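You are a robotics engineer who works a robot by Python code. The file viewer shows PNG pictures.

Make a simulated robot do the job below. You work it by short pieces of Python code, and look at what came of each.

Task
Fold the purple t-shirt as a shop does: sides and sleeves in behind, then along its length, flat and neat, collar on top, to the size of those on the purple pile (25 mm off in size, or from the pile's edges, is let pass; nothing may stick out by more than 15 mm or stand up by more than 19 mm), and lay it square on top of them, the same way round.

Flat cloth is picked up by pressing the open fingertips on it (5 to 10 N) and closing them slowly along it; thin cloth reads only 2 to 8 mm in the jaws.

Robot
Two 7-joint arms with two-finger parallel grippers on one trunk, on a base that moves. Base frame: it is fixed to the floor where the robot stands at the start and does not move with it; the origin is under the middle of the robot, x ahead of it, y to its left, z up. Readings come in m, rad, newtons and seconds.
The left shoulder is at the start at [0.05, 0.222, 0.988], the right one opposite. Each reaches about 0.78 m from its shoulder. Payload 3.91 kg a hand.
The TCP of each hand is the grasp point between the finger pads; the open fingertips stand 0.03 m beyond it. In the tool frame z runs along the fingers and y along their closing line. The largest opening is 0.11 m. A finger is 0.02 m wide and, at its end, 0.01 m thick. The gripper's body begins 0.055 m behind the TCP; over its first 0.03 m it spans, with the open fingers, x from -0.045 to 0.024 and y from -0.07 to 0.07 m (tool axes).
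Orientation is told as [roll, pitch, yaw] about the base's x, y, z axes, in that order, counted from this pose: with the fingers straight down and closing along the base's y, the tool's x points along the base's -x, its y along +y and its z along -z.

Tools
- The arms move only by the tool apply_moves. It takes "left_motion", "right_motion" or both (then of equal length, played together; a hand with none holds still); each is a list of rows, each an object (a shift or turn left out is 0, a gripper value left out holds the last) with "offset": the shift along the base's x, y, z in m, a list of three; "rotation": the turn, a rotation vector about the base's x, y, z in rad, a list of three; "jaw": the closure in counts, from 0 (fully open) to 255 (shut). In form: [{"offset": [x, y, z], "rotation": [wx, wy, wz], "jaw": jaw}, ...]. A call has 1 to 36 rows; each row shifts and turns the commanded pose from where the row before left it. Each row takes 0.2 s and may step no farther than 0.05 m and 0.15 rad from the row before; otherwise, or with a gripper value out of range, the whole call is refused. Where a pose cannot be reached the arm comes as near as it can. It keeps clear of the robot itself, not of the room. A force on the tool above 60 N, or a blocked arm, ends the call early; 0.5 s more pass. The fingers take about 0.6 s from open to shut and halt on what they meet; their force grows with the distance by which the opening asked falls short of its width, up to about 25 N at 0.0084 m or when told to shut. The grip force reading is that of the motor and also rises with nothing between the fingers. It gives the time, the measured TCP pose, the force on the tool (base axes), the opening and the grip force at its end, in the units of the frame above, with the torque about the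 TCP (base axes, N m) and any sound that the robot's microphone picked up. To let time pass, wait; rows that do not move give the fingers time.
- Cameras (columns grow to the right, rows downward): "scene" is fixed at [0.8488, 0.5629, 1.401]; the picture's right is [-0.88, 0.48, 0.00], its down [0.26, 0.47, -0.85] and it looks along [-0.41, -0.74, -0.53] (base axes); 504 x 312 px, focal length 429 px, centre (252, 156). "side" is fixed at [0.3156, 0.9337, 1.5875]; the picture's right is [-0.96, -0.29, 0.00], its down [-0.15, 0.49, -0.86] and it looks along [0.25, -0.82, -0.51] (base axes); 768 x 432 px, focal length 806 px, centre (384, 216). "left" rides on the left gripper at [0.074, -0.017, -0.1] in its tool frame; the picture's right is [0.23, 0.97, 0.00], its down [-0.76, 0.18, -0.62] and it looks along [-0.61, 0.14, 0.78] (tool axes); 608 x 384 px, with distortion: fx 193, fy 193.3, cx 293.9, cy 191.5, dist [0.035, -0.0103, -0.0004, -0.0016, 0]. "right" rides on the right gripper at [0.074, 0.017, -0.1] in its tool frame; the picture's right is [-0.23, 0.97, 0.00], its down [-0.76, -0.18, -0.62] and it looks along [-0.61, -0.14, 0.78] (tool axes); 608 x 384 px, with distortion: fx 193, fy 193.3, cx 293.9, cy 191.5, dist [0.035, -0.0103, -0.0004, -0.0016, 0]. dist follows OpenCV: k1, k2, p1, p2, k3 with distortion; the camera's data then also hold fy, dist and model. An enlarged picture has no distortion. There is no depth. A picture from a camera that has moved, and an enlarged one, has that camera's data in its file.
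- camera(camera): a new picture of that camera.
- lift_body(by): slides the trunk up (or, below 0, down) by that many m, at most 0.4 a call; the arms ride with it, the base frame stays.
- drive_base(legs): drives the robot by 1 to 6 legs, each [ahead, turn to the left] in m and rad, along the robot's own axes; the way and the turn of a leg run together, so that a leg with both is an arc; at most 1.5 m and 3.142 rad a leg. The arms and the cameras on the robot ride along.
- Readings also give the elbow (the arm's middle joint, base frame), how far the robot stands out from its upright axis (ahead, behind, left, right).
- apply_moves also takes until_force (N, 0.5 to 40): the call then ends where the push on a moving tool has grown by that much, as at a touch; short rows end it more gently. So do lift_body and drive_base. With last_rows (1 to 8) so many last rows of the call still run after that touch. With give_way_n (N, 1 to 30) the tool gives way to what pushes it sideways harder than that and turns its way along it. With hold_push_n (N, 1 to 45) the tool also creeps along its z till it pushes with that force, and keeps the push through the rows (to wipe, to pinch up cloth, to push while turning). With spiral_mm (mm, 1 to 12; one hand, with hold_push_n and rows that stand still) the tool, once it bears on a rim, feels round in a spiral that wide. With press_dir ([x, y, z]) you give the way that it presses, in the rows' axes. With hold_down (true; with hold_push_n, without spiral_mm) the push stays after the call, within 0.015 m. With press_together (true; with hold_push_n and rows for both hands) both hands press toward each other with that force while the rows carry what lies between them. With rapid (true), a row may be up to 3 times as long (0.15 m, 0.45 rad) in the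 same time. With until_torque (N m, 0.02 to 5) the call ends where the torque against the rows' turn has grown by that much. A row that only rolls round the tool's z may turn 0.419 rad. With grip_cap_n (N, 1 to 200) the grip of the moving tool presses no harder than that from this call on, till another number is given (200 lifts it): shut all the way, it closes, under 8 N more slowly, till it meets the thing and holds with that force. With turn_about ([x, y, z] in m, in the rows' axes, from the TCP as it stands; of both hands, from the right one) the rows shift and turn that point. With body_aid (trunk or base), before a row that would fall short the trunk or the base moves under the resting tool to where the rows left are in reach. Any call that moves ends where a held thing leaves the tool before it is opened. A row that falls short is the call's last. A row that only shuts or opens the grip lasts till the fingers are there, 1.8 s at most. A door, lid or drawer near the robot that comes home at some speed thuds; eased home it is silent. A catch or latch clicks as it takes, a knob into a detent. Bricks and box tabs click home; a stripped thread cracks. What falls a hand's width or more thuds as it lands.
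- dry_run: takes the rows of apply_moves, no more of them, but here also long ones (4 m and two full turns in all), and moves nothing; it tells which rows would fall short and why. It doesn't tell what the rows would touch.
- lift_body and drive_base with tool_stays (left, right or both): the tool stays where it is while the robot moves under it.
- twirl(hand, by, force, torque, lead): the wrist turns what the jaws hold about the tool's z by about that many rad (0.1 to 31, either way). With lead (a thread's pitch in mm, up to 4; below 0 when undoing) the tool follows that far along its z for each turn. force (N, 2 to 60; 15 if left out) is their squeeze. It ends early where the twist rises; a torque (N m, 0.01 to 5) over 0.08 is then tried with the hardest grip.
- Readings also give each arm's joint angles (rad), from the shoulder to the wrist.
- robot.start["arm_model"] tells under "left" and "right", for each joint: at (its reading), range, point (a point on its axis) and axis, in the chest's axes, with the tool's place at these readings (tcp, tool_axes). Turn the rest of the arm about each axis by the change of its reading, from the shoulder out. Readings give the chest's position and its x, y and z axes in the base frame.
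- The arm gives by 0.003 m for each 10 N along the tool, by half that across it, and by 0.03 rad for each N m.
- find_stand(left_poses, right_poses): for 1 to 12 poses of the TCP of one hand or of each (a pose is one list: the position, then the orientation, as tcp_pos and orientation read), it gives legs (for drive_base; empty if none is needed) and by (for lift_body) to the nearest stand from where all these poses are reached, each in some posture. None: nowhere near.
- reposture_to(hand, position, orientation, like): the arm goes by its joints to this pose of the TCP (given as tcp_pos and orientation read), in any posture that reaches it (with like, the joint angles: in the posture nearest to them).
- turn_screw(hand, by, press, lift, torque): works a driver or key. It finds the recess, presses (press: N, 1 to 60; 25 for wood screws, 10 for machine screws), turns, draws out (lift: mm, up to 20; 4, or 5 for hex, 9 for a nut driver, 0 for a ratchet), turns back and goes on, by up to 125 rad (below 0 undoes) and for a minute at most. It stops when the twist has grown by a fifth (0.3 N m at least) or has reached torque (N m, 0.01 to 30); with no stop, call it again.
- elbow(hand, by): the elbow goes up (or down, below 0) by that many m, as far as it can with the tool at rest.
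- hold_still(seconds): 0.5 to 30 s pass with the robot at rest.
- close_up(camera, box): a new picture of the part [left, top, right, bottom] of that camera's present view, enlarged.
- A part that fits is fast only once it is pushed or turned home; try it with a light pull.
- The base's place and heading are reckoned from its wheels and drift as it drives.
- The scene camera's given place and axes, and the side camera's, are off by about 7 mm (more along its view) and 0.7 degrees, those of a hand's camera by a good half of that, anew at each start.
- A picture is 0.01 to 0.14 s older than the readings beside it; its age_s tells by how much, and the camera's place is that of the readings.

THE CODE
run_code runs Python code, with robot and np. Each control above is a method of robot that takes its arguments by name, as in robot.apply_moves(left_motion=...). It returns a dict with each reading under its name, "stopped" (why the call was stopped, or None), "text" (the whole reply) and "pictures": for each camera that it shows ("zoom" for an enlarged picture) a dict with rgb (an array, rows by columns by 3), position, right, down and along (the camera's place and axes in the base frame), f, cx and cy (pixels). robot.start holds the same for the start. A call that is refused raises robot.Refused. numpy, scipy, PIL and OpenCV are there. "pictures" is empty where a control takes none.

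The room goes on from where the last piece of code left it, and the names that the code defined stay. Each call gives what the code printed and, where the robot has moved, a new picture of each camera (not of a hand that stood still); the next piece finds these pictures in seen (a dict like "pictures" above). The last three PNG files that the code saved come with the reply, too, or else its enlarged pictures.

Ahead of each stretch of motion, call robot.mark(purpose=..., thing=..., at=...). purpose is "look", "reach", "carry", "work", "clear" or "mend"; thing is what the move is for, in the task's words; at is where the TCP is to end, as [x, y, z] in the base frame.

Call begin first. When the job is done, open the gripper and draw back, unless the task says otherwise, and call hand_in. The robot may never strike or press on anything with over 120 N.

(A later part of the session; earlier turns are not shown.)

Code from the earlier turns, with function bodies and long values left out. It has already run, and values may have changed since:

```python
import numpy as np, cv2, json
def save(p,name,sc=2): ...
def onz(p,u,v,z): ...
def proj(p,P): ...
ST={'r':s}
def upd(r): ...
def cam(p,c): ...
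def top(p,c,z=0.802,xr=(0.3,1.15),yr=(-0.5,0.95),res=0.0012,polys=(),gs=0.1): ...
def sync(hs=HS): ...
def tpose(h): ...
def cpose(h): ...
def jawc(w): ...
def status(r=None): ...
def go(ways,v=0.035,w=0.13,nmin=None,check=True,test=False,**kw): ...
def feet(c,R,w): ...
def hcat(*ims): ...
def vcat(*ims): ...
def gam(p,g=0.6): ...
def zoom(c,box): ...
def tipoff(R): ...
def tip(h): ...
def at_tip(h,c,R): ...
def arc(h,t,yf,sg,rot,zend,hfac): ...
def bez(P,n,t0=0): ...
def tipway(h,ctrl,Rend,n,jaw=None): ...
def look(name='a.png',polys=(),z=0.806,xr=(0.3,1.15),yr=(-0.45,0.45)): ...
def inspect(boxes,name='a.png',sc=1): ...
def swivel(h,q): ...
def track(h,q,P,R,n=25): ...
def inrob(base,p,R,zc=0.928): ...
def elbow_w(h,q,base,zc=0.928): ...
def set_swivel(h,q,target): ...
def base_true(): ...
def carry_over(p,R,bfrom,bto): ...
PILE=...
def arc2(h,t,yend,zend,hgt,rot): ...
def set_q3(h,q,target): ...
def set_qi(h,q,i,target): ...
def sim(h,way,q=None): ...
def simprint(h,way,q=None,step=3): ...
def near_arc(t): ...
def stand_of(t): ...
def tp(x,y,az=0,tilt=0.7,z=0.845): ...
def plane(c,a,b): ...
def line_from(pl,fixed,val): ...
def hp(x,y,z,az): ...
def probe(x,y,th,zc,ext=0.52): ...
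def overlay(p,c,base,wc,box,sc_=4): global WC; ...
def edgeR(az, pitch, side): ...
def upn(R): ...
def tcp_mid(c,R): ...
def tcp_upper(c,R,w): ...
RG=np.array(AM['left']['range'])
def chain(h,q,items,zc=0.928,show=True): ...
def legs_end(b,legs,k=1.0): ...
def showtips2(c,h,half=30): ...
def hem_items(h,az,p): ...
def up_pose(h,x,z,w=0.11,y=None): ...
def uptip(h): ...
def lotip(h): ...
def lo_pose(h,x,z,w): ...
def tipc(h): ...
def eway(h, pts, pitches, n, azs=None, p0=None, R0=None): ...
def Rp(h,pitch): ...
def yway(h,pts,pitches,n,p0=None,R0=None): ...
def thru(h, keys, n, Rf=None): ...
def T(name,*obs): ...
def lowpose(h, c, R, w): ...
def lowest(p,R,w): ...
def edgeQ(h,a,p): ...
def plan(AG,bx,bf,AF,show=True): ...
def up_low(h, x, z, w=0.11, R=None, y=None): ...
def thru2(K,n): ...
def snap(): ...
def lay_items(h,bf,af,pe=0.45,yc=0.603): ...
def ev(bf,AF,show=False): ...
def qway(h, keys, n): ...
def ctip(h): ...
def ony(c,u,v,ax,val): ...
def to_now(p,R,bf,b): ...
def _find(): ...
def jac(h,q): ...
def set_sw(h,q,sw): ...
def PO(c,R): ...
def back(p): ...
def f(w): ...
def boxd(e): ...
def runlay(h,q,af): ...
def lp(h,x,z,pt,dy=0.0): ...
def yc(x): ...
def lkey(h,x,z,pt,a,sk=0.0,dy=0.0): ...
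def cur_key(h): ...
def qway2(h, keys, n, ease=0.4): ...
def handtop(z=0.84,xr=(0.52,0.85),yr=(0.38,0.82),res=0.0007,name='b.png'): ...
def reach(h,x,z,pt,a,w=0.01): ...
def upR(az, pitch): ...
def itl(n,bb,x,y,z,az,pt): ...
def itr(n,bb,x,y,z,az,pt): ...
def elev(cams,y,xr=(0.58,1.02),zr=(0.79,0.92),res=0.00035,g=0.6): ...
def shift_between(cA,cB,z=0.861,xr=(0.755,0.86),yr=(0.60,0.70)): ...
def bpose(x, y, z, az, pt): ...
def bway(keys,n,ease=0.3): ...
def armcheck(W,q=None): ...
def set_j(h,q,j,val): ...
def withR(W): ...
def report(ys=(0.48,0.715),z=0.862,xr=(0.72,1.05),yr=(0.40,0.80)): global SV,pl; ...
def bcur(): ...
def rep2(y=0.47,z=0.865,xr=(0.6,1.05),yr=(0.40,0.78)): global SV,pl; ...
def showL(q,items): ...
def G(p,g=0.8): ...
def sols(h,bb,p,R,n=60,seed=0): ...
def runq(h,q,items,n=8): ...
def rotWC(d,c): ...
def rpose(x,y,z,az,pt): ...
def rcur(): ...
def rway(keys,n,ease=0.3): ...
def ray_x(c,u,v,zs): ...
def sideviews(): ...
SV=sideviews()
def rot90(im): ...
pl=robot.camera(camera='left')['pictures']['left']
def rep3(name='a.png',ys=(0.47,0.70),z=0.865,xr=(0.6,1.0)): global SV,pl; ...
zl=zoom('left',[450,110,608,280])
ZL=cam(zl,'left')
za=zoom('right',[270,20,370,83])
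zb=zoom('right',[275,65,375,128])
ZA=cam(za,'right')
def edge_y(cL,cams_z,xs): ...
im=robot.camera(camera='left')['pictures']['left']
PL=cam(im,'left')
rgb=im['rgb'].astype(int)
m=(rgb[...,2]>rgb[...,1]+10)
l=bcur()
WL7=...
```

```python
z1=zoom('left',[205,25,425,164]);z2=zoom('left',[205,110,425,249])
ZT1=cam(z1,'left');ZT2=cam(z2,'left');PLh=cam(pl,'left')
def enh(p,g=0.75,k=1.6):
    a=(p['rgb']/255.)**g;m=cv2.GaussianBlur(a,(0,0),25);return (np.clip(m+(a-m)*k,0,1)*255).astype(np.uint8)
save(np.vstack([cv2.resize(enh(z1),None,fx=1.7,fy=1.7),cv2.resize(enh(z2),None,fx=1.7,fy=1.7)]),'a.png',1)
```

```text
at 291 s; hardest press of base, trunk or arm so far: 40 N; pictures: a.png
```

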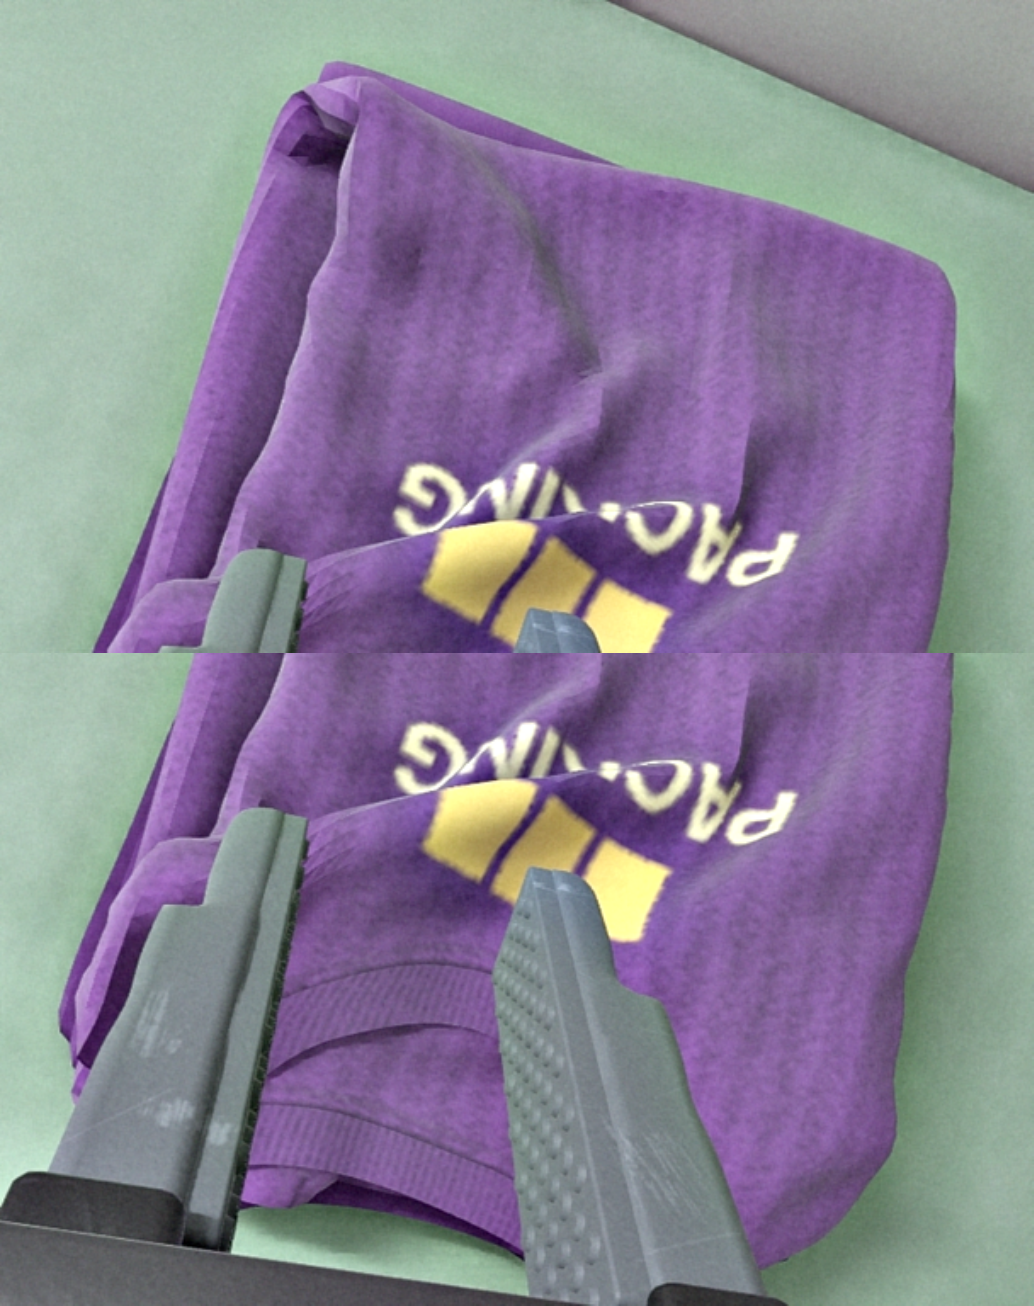

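```python
b,zc=base_true();ql=np.array(ST['r']['left_joint angles']);qr=np.array(ST['r']['right_joint angles']);pR,RR=tpose('right')
T('hump',(ZT1,228,62),(SV[2],*proj(SV[2],np.array([0.90,0.70,0.8925]))))
for hd in (-0.1,-0.25,-0.4):
    print('heading',hd);q=ql.copy();q2=qr.copy()
    ths=np.linspace(b[2],hd,5)[1:]
    for th in ths:
        q,e=track('left',q,*inrob(np.array([b[0],b[1],th]),*bpose(*bcur()[:5]),zc),n=8);el=elbow_w('left',q,np.array([b[0],b[1],th]),zc);print('   box %.3f'%boxd(el),el.round(2),'m%.2f'%np.minimum(q-RG[:,0],RG[:,1]-q).min(),end='')
    print()
    bb=np.array([b[0],b[1],hd])
    q2,mm,ee,js=runq('right',q2,[('t',np.array([b[0],b[1],th]),pR,RR) for th in ths]);print('  right',q2.round(2),mm.round(2),ee.round(4),js.round(2),elbow_w('right',q2,bb,zc).round(2))
    showL(q,[('pre',bb,(0.89,0.67,0.92,0.5,0.62)),('down',bb,(0.925,0.685,0.853,0.55,0.6)),('end',bb,(0.95,0.705,0.853,0.55,0.55))])
```

```text
hump (array([0.89766714, 0.6932967 , 0.89398762]), [array([-1.9,  2.9]), array([2., 2.])])
heading -0.1
   box 0.122 [0.28 0.6  1.02] m0.69   box 0.133 [0.29 0.61 1.  ] m0.59   box 0.154 [0.32 0.61 0.97] m0.47   box 0.187 [0.35 0.61 0.94] m0.32
  right [ 2.01  0.11 -2.1   1.61 -1.94 -0.32 -0.81] 0.38 0.0002 0.03 [ 0.54 -0.17  1.04]
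  pre      [ 1.98  1.16 -1.73  1.05 -2.    1.    0.56] e0.000 marg 0.83 [0.461 0.561 0.979] box 0.306
  down     [ 1.81  1.06 -1.77  0.86 -2.01  0.8   0.64] e0.000 marg 0.79 [0.492 0.543 0.961] box 0.340
  end      [ 1.73  0.93 -1.73  0.57 -1.89  0.67  0.47] e0.000 marg 0.54 [0.522 0.516 0.956] box 0.378
heading -0.25
   box 0.124 [0.28 0.6  1.01] m0.66   box 0.143 [0.31 0.61 0.98] m0.53   box 0.181 [0.34 0.61 0.95] m0.34   box 0.238 [0.4  0.59 0.92] m0.12
  right [ 2.04 -0.12 -2.14  1.44 -2.01 -0.46 -0.66] 0.29 0.0002 0.05 [ 0.5  -0.15  1.05]
  pre      [ 2.12  1.42 -1.77  1.18 -2.08  1.08  0.53] e0.000 marg 0.78 [0.467 0.565 0.958] box 0.311
  down     [ 1.94  1.34 -1.86  1.03 -2.07  0.84  0.66] e0.000 marg 0.71 [0.491 0.553 0.954] box 0.337
  end      [ 1.87  1.24 -1.86  0.81 -1.98  0.7   0.57] e0.000 marg 0.71 [0.516 0.536 0.956] box 0.366
heading -0.4
   box 0.127 [0.29 0.6  1.01] m0.64   box 0.158 [0.32 0.61 0.97] m0.45   box 0.217 [0.38 0.6  0.93] m0.20   box 0.269 [0.43 0.57 0.91] m0.03
  right [ 2.05 -0.32 -2.16  1.27 -2.07 -0.58 -0.52] 0.08 0.0001 0.06 [ 0.47 -0.13  1.05]
  pre      [ 1.92  1.65 -1.41  1.26 -2.17  1.17  0.44] e0.000 marg 0.69 [0.481 0.556 0.929] box 0.326
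  down     [ 1.8   1.6  -1.57  1.13 -2.16  0.92  0.59] e0.000 marg 0.70 [0.495 0.55  0.93 ] box 0.342
  end      [ 1.77  1.51 -1.59  0.93 -2.11  0.78  0.52] e0.000 marg 0.75 [0.518 0.537 0.935] box 0.367
at 291 s; hardest press of base, trunk or arm so far: 40 N; pictures: none, as the robot has not moved
```

```python
L0=cam(robot.camera(camera='left')['pictures']['left'],'left');RS0=sideviews()
robot.mark(purpose='mend',thing='purple t-shirt, far left corner',at=[float(x) for x in tpose('left')[0]])
r=upd(robot.drive_base(legs=[[0,-0.53]],tool_stays='both'));sync();status()
L1=cam(robot.camera(camera='left')['pictures']['left'],'left')
d,sc=shift_between(L0,L1,z=0.868,xr=(0.78,0.95),yr=(0.48,0.70));print(d,sc,base_true())
c0=base_true()[0][:2].copy();rel=np.array([0.865,0.59])-c0;dl=(rel[0]*d[1]-rel[1]*d[0])/(rel@rel);print(dl,d-dl*np.array([-rel[1],rel[0]]))
rotWC(-dl,c0)
L1=cam(robot.camera(camera='left')['pictures']['left'],'left');print(shift_between(L0,L1,z=0.868,xr=(0.78,0.95),yr=(0.48,0.70)),np.round(bcur(),3))
rep3('b.png',xr=(0.6,1.02))
```

```text
t 296.3 stopped None chest [0.239, 0.0972, 0.9262]
left tcp [0.6714 0.6278 1.0473] err [0. 0. 0.] 0.0 F [-0.7, -2.5, -2.2] w 0.031 0.0 elbow [0.354, 0.608, 0.943] q [2.306, 1.569, -1.365, 1.538, -1.754, 1.686, 0.117]
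right tcp [0.6839 0.2352 0.8861] err [0. 0. 0.] 0.0 F [0.1, 3.3, 3.3] w 0.1102 0.1 elbow [0.538, -0.176, 1.039] q [1.993, 0.122, -2.075, 1.62, -1.95, -0.298, -0.822]
['hardest press of base, trunk or arm so far: 40 N', 'stops so far: 3']
[ 0.004  -0.0055] 0.98174036 (array([ 0.23649852,  0.09398209, -0.11998898]), np.float64(0.9262))
-0.00848740010146481 [-0.0002099  -0.00016566]
(array([ 0.    , -0.0005]), np.float32(0.98855585)) [0.682 0.633 1.02  0.13  0.738 0.031]
at 296 s; hardest press of base, trunk or arm so far: 40 N; pictures: scene, right, left, side, b.png
```

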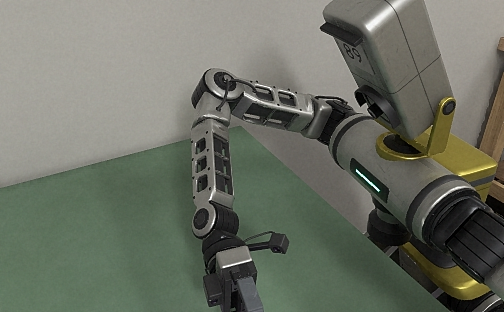

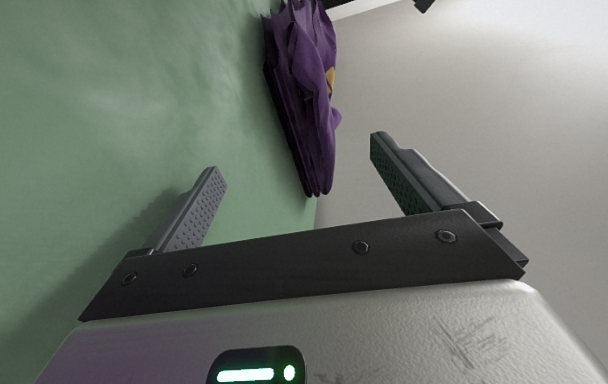

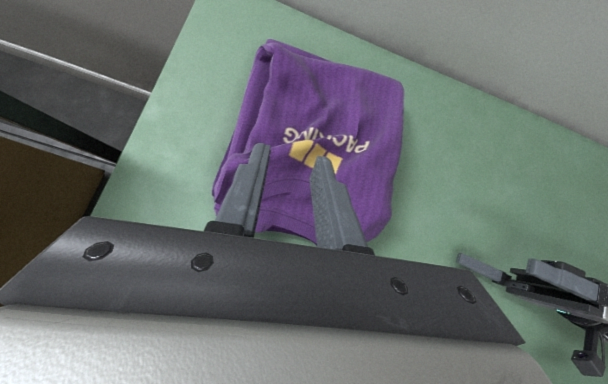

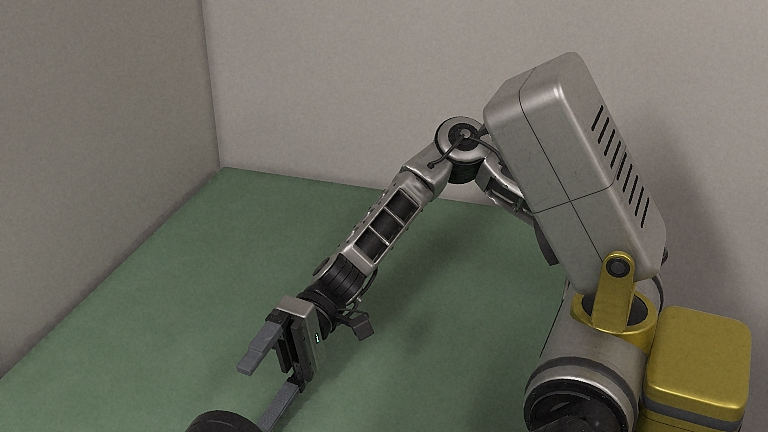

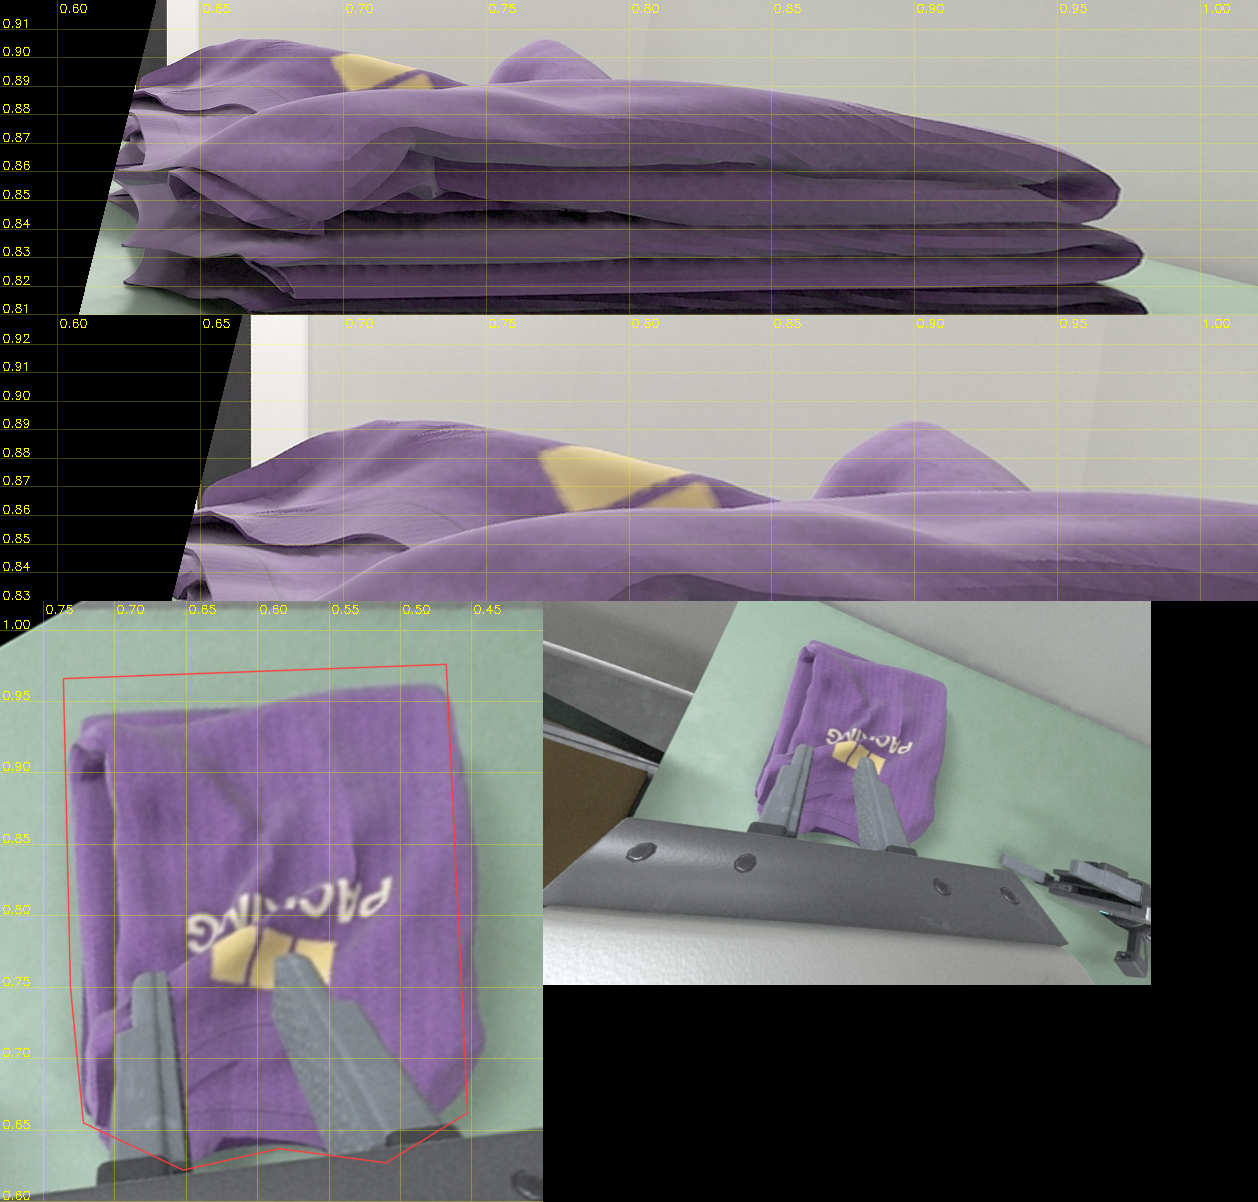

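```python
l=bcur()
W=bway([l,(0.76,0.66,0.965,0.35,0.84,0.02),(0.795,0.675,0.905,0.45,0.9,0.014),(0.80,0.677,0.854,0.48,0.9,0.014)],10)
W2=bway([(0.80,0.677,0.854,0.48,0.9,0.014),(0.826,0.707,0.8535,0.5,0.88,0.014)],7)
q=armcheck(W+W2);simprint('left',[x[:2] for x in W+W2],step=4)
robot.mark(purpose='mend',thing='purple t-shirt, left side fold',at=[float(x) for x in W2[-1][0]])
r=go({'left':W})
print(ST['r']['left_force'])
if r and not r['stopped'] and ST['r']['left_force'][2]<8:
    r=go({'left':W2})
rep3('c.png',xr=(0.6,1.02))
```

```text
over shirt 0.058 elbow over table 0.082 box 0.201 err 0.0001 margin 0.35
   [ 2.28  1.54 -1.39  1.5  -1.79  1.66  0.14] e0.0000 elbow [0.364 0.602 0.948] sw -41 rob [0.07 0.52 0.02]
   [ 2.14  1.4  -1.51  1.31 -1.88  1.5   0.29] e0.0001 elbow [0.401 0.591 0.965] sw -26 rob [0.11 0.51 0.04]
   [ 1.96  1.38 -1.61  1.23 -1.89  1.3   0.42] e0.0000 elbow [0.414 0.588 0.955] sw -13 rob [0.12 0.51 0.03]
   [ 1.91  1.35 -1.64  1.17 -1.88  1.22  0.41] e0.0000 elbow [0.421 0.585 0.953] sw -10 rob [0.13 0.51 0.03]
   [ 1.9   1.29 -1.64  1.02 -1.85  1.17  0.35] e0.0000 elbow [0.438 0.577 0.957] sw -10 rob [0.15 0.5  0.03]
t 298.7 stopped None chest [0.2389, 0.0972, 0.9263]
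left tcp [0.7902 0.6721 0.8841] err [-0.2  0.1  0.4] 0.003 F [-0.7, -2.1, 0.3] w 0.0137 0.0 elbow [0.408, 0.594, 0.947] q [1.868, 1.396, -1.56, 1.264, -1.904, 1.264, 0.452]
right tcp [0.6827 0.2388 0.8862] err [ 0.  -0.2  0.1] 0.001 F [-0.1, 3.3, 3.4] w 0.1102 0.0 elbow [0.538, -0.176, 1.039] q [1.993, 0.124, -2.075, 1.62, -1.95, -0.298, -0.822]
["left joints allow a turn about the tool's z of: [3.316, -2.443]", 'hardest press of base, trunk or arm so far: 40 N', 'stops so far: 3']
[-0.7, -2.1, 0.3]
t 300.5 stopped None chest [0.2389, 0.0972, 0.9266]
left tcp [0.816  0.7016 0.8835] err [-0.   0.1  0.5] 0.007 F [-2.6, -1.7, -1.7] w 0.0137 0.0 elbow [0.437, 0.582, 0.958] q [1.89, 1.288, -1.627, 1.014, -1.848, 1.178, 0.337]
right tcp [0.6827 0.2388 0.8861] err [ 0.  -0.2  0. ] 0.001 F [-0.1, 3.4, 3.3] w 0.1102 0.0 elbow [0.538, -0.176, 1.039] q [1.991, 0.124, -2.075, 1.62, -1.95, -0.298, -0.824]
["left joints allow a turn about the tool's z of: [3.316, -2.618]", 'hardest press of base, trunk or arm so far: 40 N', 'stops so far: 3']
at 300 s; hardest press of base, trunk or arm so far: 40 N; pictures: scene, left, side, c.png
```

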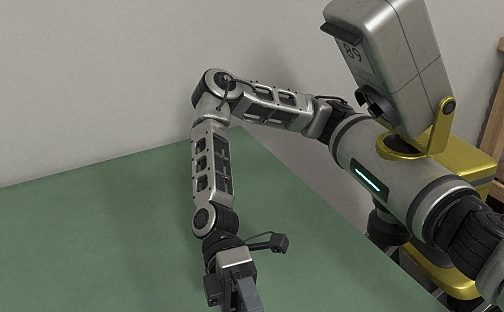

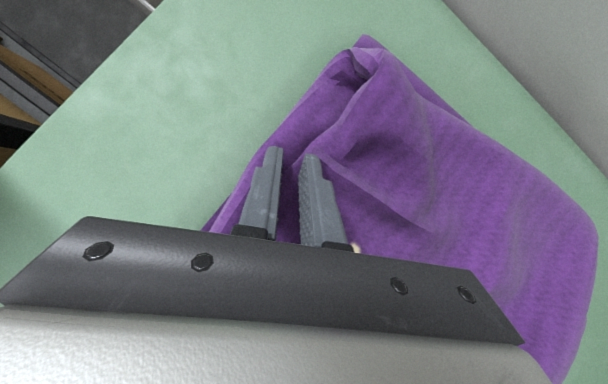

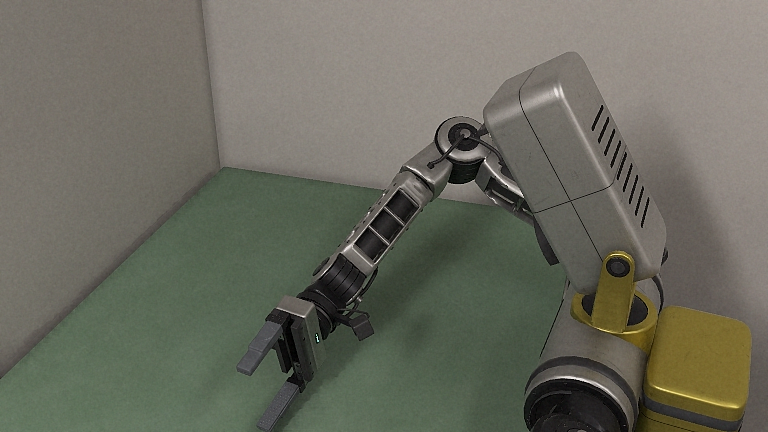

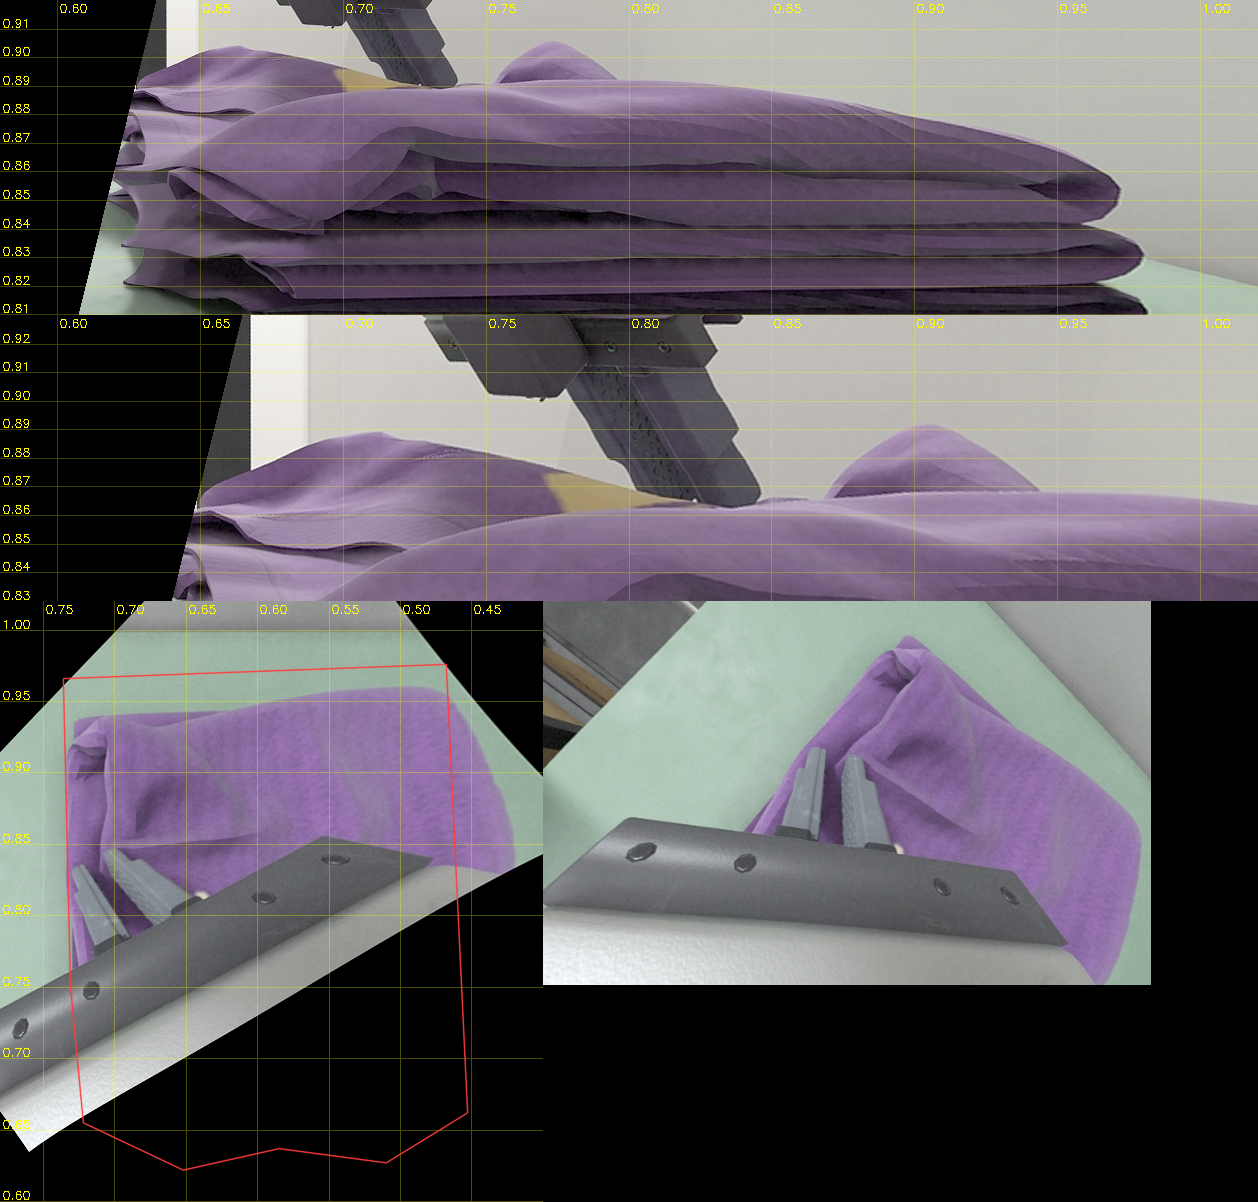

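```python
z1=zoom('left',[230,20,470,172]);z2=zoom('left',[200,110,400,236]);z3=zoom('left',[315,25,415,88])
ZT3=cam(z1,'left');ZT4=cam(z3,'left')
save(vcat(hcat(enh(z1,0.65,1.4),enh(z2,0.65,1.4)),enh(z3,0.65,1.3)),'d.png',1)
```

```text
at 300 s; hardest press of base, trunk or arm so far: 40 N; pictures: d.png
```

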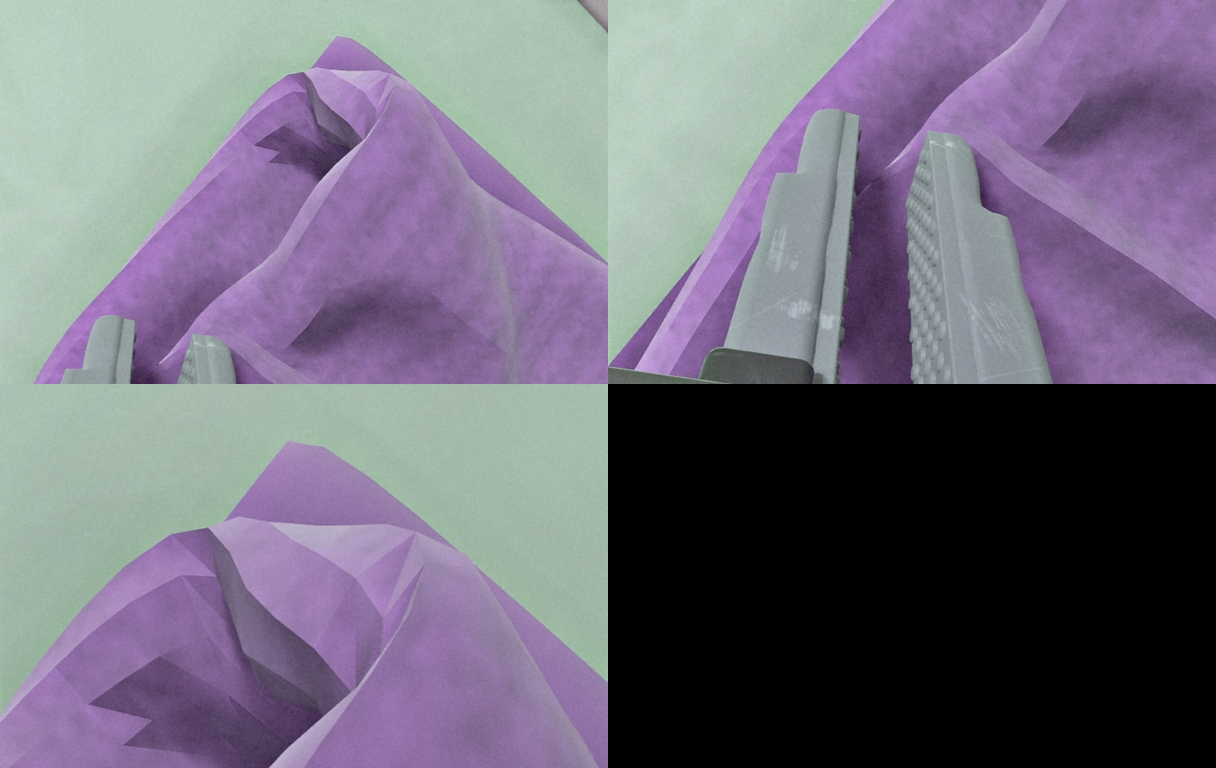

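```python
l=bcur()
W=bway([l,(0.824,0.704,0.885,0.5,0.86,0.014),(0.858,0.685,0.912,0.48,0.76,0.014),(0.89,0.677,0.895,0.47,0.68,0.014),(0.913,0.684,0.872,0.48,0.64,0.014),(0.932,0.691,0.857,0.5,0.62,0.014)],15)
q=armcheck(W);simprint('left',[x[:2] for x in W],step=4)
robot.mark(purpose='mend',thing='purple t-shirt, far left corner',at=[float(x) for x in W[-1][0]])
r=go({'left':W})
rep3('a.png',xr=(0.6,1.02))
```

```text
over shirt 0.034 elbow over table 0.090 box 0.280 err 0.0001 margin 0.71
   [ 1.95  1.28 -1.61  1.02 -1.88  1.23  0.34] e0.0000 elbow [0.439 0.576 0.965] sw -13 rob [0.15 0.5  0.04]
   [ 1.95  1.21 -1.6   1.   -1.93  1.16  0.38] e0.0000 elbow [0.456 0.566 0.973] sw -13 rob [0.17 0.49 0.05]
   [ 1.84  1.15 -1.63  0.95 -1.96  0.95  0.46] e0.0000 elbow [0.474 0.556 0.963] sw -7 rob [0.18 0.49 0.04]
   [ 1.75  1.04 -1.63  0.74 -1.93  0.81  0.44] e0.0001 elbow [0.503 0.535 0.956] sw -3 rob [0.22 0.47 0.03]
t 303.9 stopped None chest [0.2389, 0.0972, 0.9266]
left tcp [0.9154 0.682  0.8828] err [-0.3 -0.1  0.2] 0.004 F [-2.4, -1.6, -1.4] w 0.0137 0.0 elbow [0.501, 0.542, 0.953] q [1.731, 1.04, -1.588, 0.745, -1.951, 0.817, 0.429]
right tcp [0.6827 0.2389 0.8861] err [ 0.  -0.1  0. ] 0.001 F [-0.2, 3.3, 3.4] w 0.1102 0.1 elbow [0.538, -0.176, 1.039] q [1.991, 0.124, -2.075, 1.62, -1.95, -0.297, -0.824]
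["left joints allow a turn about the tool's z of: [3.491, -2.618]", 'hardest press of base, trunk or arm so far: 40 N', 'stops so far: 3']
at 304 s; hardest press of base, trunk or arm so far: 40 N; pictures: scene, left, side, a.png
```

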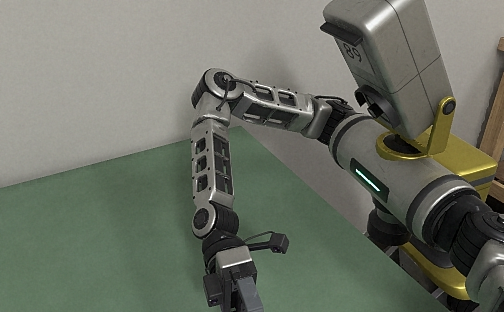

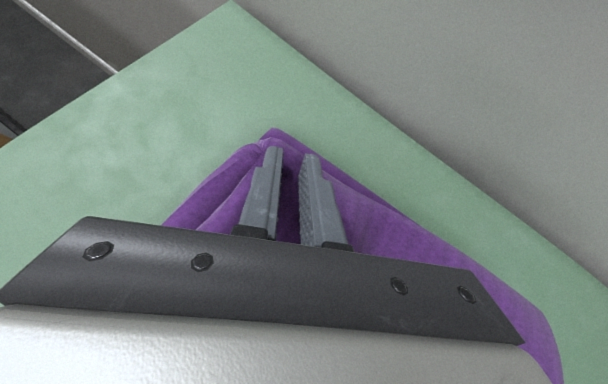

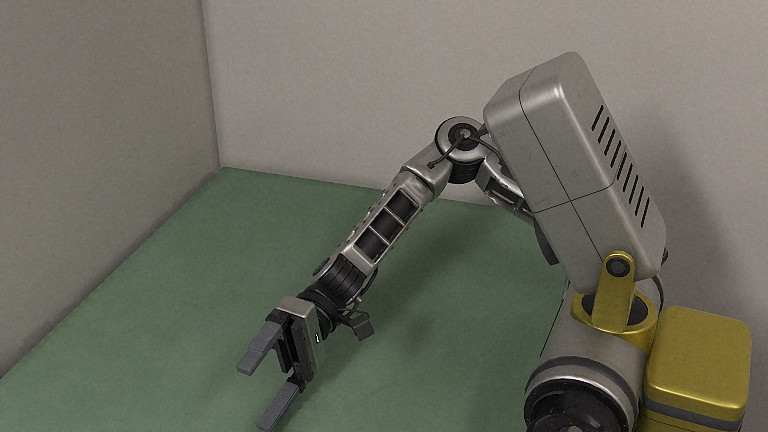

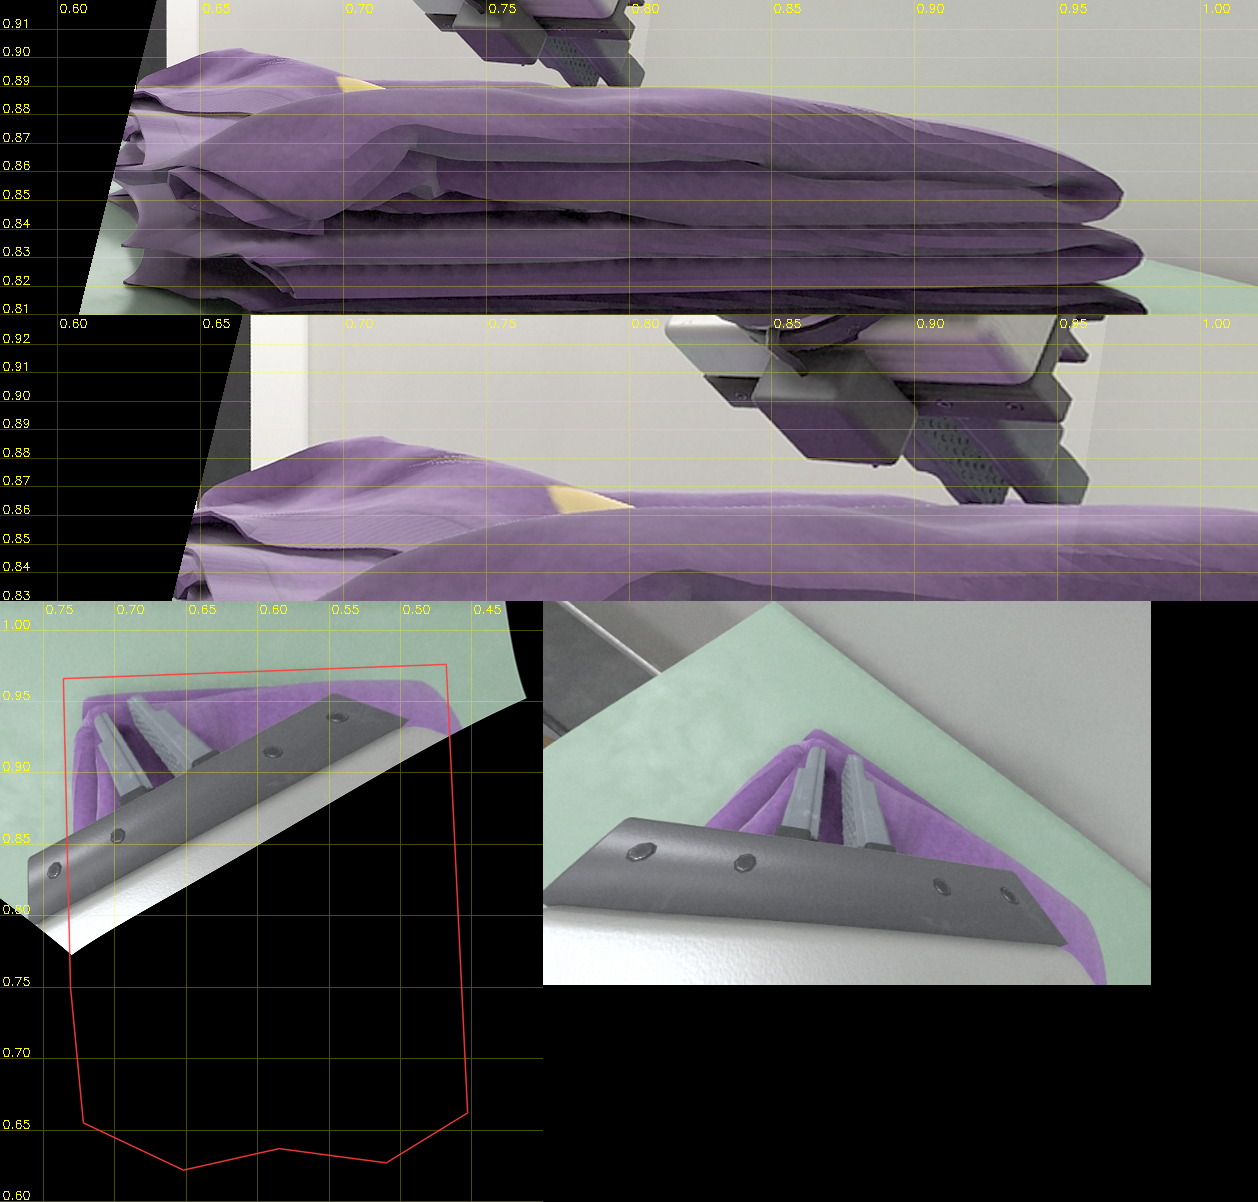

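```python
z1=zoom('left',[200,110,420,249]);ZT5=cam(z1,'left')
save(hcat(enh(z1,0.65,1.4),top(gam(z1,0.65),'left',0.85,(0.87,0.99),(0.6,0.76),0.0003,(PILE,),0.02)),'b.png',1)
```

```text
at 304 s; hardest press of base, trunk or arm so far: 40 N; pictures: b.png
```

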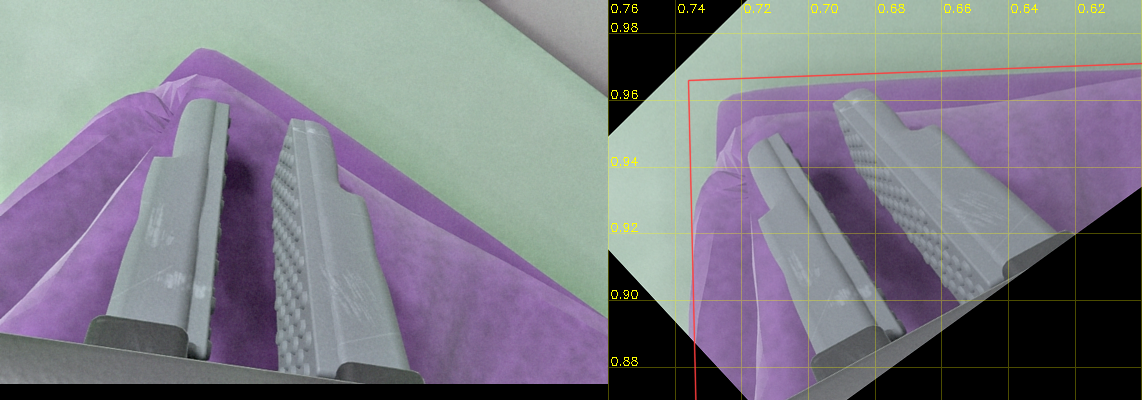

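```python
l=bcur()
W=bway([l,(0.937,0.693,0.8545,0.5,0.62,0.014),(0.948,0.698,0.854,0.5,0.6,0.014)],4)
W+=bway([(0.948,0.698,0.854,0.5,0.6,0.014),(0.946,0.697,0.89,0.5,0.62,0.014),(0.90,0.69,0.935,0.45,0.7,0.02),(0.80,0.68,0.97,0.3,0.8,0.03)],9)
q=armcheck(W);simprint('left',[x[:2] for x in W],step=4)
robot.mark(purpose='mend',thing='purple t-shirt, far left corner',at=[float(x) for x in W[3][0]])
r=go({'left':W})
rep3('c.png',xr=(0.6,1.02))
```

```text
over shirt 0.026 elbow over table 0.086 box 0.266 err 0.0002 margin 0.40
   [ 1.72  1.02 -1.59  0.7  -1.94  0.8   0.41] e0.0000 elbow [0.508 0.531 0.953] sw -4 rob [0.22 0.46 0.03]
   [ 1.75  0.91 -1.55  0.5  -1.88  0.8   0.27] e0.0001 elbow [0.529 0.51  0.962] sw -7 rob [0.24 0.45 0.04]
   [ 1.97  1.08 -1.55  0.77 -1.89  1.13  0.21] e0.0001 elbow [0.484 0.544 0.988] sw -16 rob [0.2  0.47 0.06]
   [ 2.12  1.3  -1.51  1.08 -1.84  1.39  0.12] e0.0000 elbow [0.425 0.58  0.978] sw -26 rob [0.13 0.5  0.05]
t 307.3 stopped None chest [0.239, 0.0973, 0.9259]
left tcp [0.7865 0.6756 0.9983] err [-0.4 -0.3 -0.2] 0.004 F [-1.4, -2.2, -1.9] w 0.0313 0.1 elbow [0.421, 0.585, 0.98] q [2.154, 1.306, -1.559, 1.089, -1.829, 1.386, 0.127]
right tcp [0.6827 0.239  0.886 ] err [ 0.   0.  -0.1] 0.0 F [-0.2, 3.1, 4.1] w 0.1102 0.1 elbow [0.538, -0.176, 1.039] q [1.995, 0.124, -2.077, 1.62, -1.95, -0.298, -0.822]
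["left joints allow a turn about the tool's z of: [3.142, -2.793]", 'hardest press of base, trunk or arm so far: 40 N', 'stops so far: 3']
at 307 s; hardest press of base, trunk or arm so far: 40 N; pictures: scene, left, side, c.png
```

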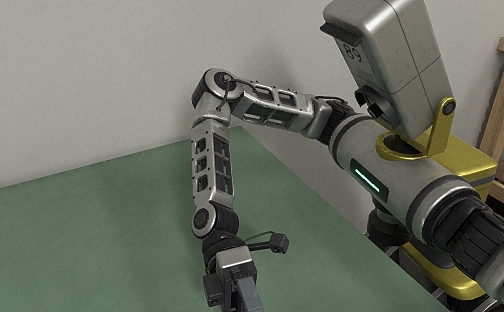

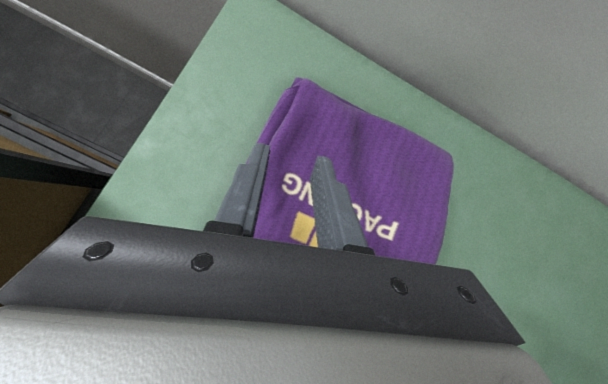

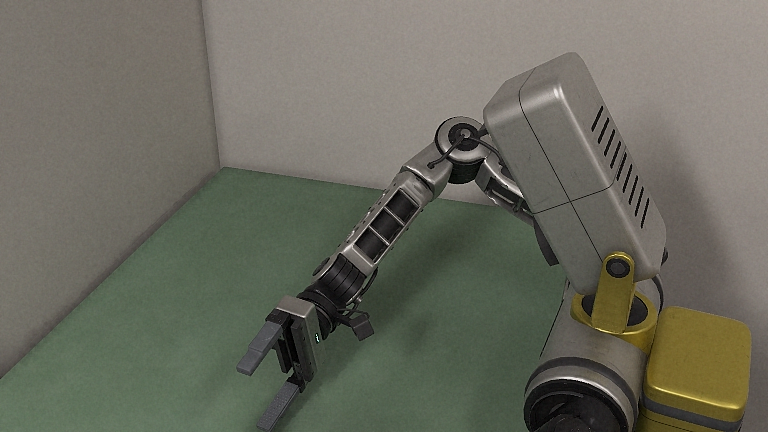

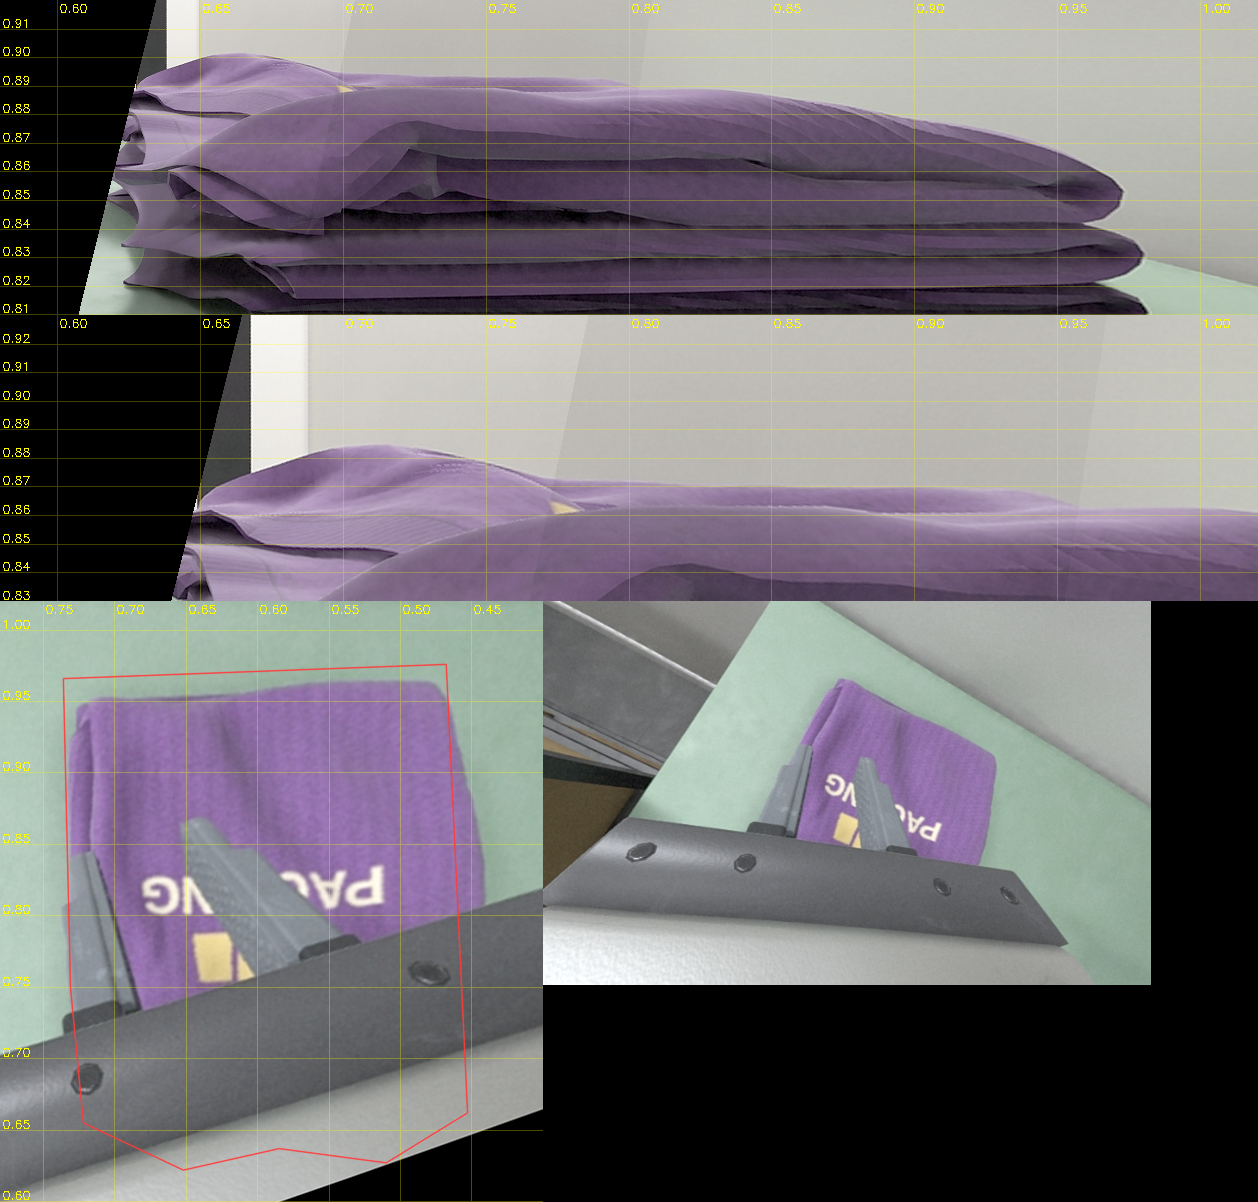

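```python
def zset(c,boxes): return [cam(zoom(c,bx),c) for bx in boxes]
VA=zset('left',([240,70,370,152],[340,95,470,177],[340,165,470,247],[235,145,365,227],[340,210,470,292]))
l=bcur()
W=bway([l,(0.72,0.665,0.99,0.25,0.78,0.012),(0.665,0.64,0.995,0.25,0.76,0.004)],6)
q=armcheck(W);simprint('left',[x[:2] for x in W],step=2)
for az,pt in ((0.2,1.0),(0.5,1.0),(0.5,0.8),(0.8,0.8),(0.2,1.25)):
    W2=bway([(0.665,0.64,0.995,0.25,0.76,0.004),(0.70,0.69,0.92,az,pt,0.02),(0.705,0.695,0.853,az,pt,0.02)],8)
    print(az,pt,end=' ');armcheck(W2,q)
```

```text
over shirt 0.163 elbow over table 0.060 box 0.177 err 0.0001 margin 0.30
   [ 2.22  1.42 -1.52  1.26 -1.83  1.49  0.12] e0.0001 elbow [0.394 0.593 0.966] sw -31 rob [0.1  0.51 0.04]
   [ 2.29  1.55 -1.47  1.47 -1.83  1.61  0.17] e0.0001 elbow [0.362 0.603 0.944] sw -38 rob [0.07 0.52 0.02]
   [ 2.33  1.65 -1.42  1.66 -1.82  1.7   0.23] e0.0001 elbow [0.34  0.606 0.926] sw -43 rob [0.05 0.52 0.  ]
0.2 1.0 over shirt 0.101 elbow over table 0.057 box 0.180 err 0.0001 margin 0.29
0.5 1.0 over shirt 0.090 elbow over table 0.060 box 0.184 err 0.0001 margin 0.27
0.5 0.8 over shirt 0.086 elbow over table 0.037 box 0.150 err 0.0001 margin 0.33
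0.8 0.8 over shirt 0.077 elbow over table 0.051 box 0.171 err 0.0002 margin 0.31
0.2 1.25 over shirt 0.102 elbow over table 0.077 box 0.196 err 0.0002 margin 0.14
at 307 s; hardest press of base, trunk or arm so far: 40 N; pictures: 2397_zoom.png, 2398_zoom.png, 2399_zoom.png
```

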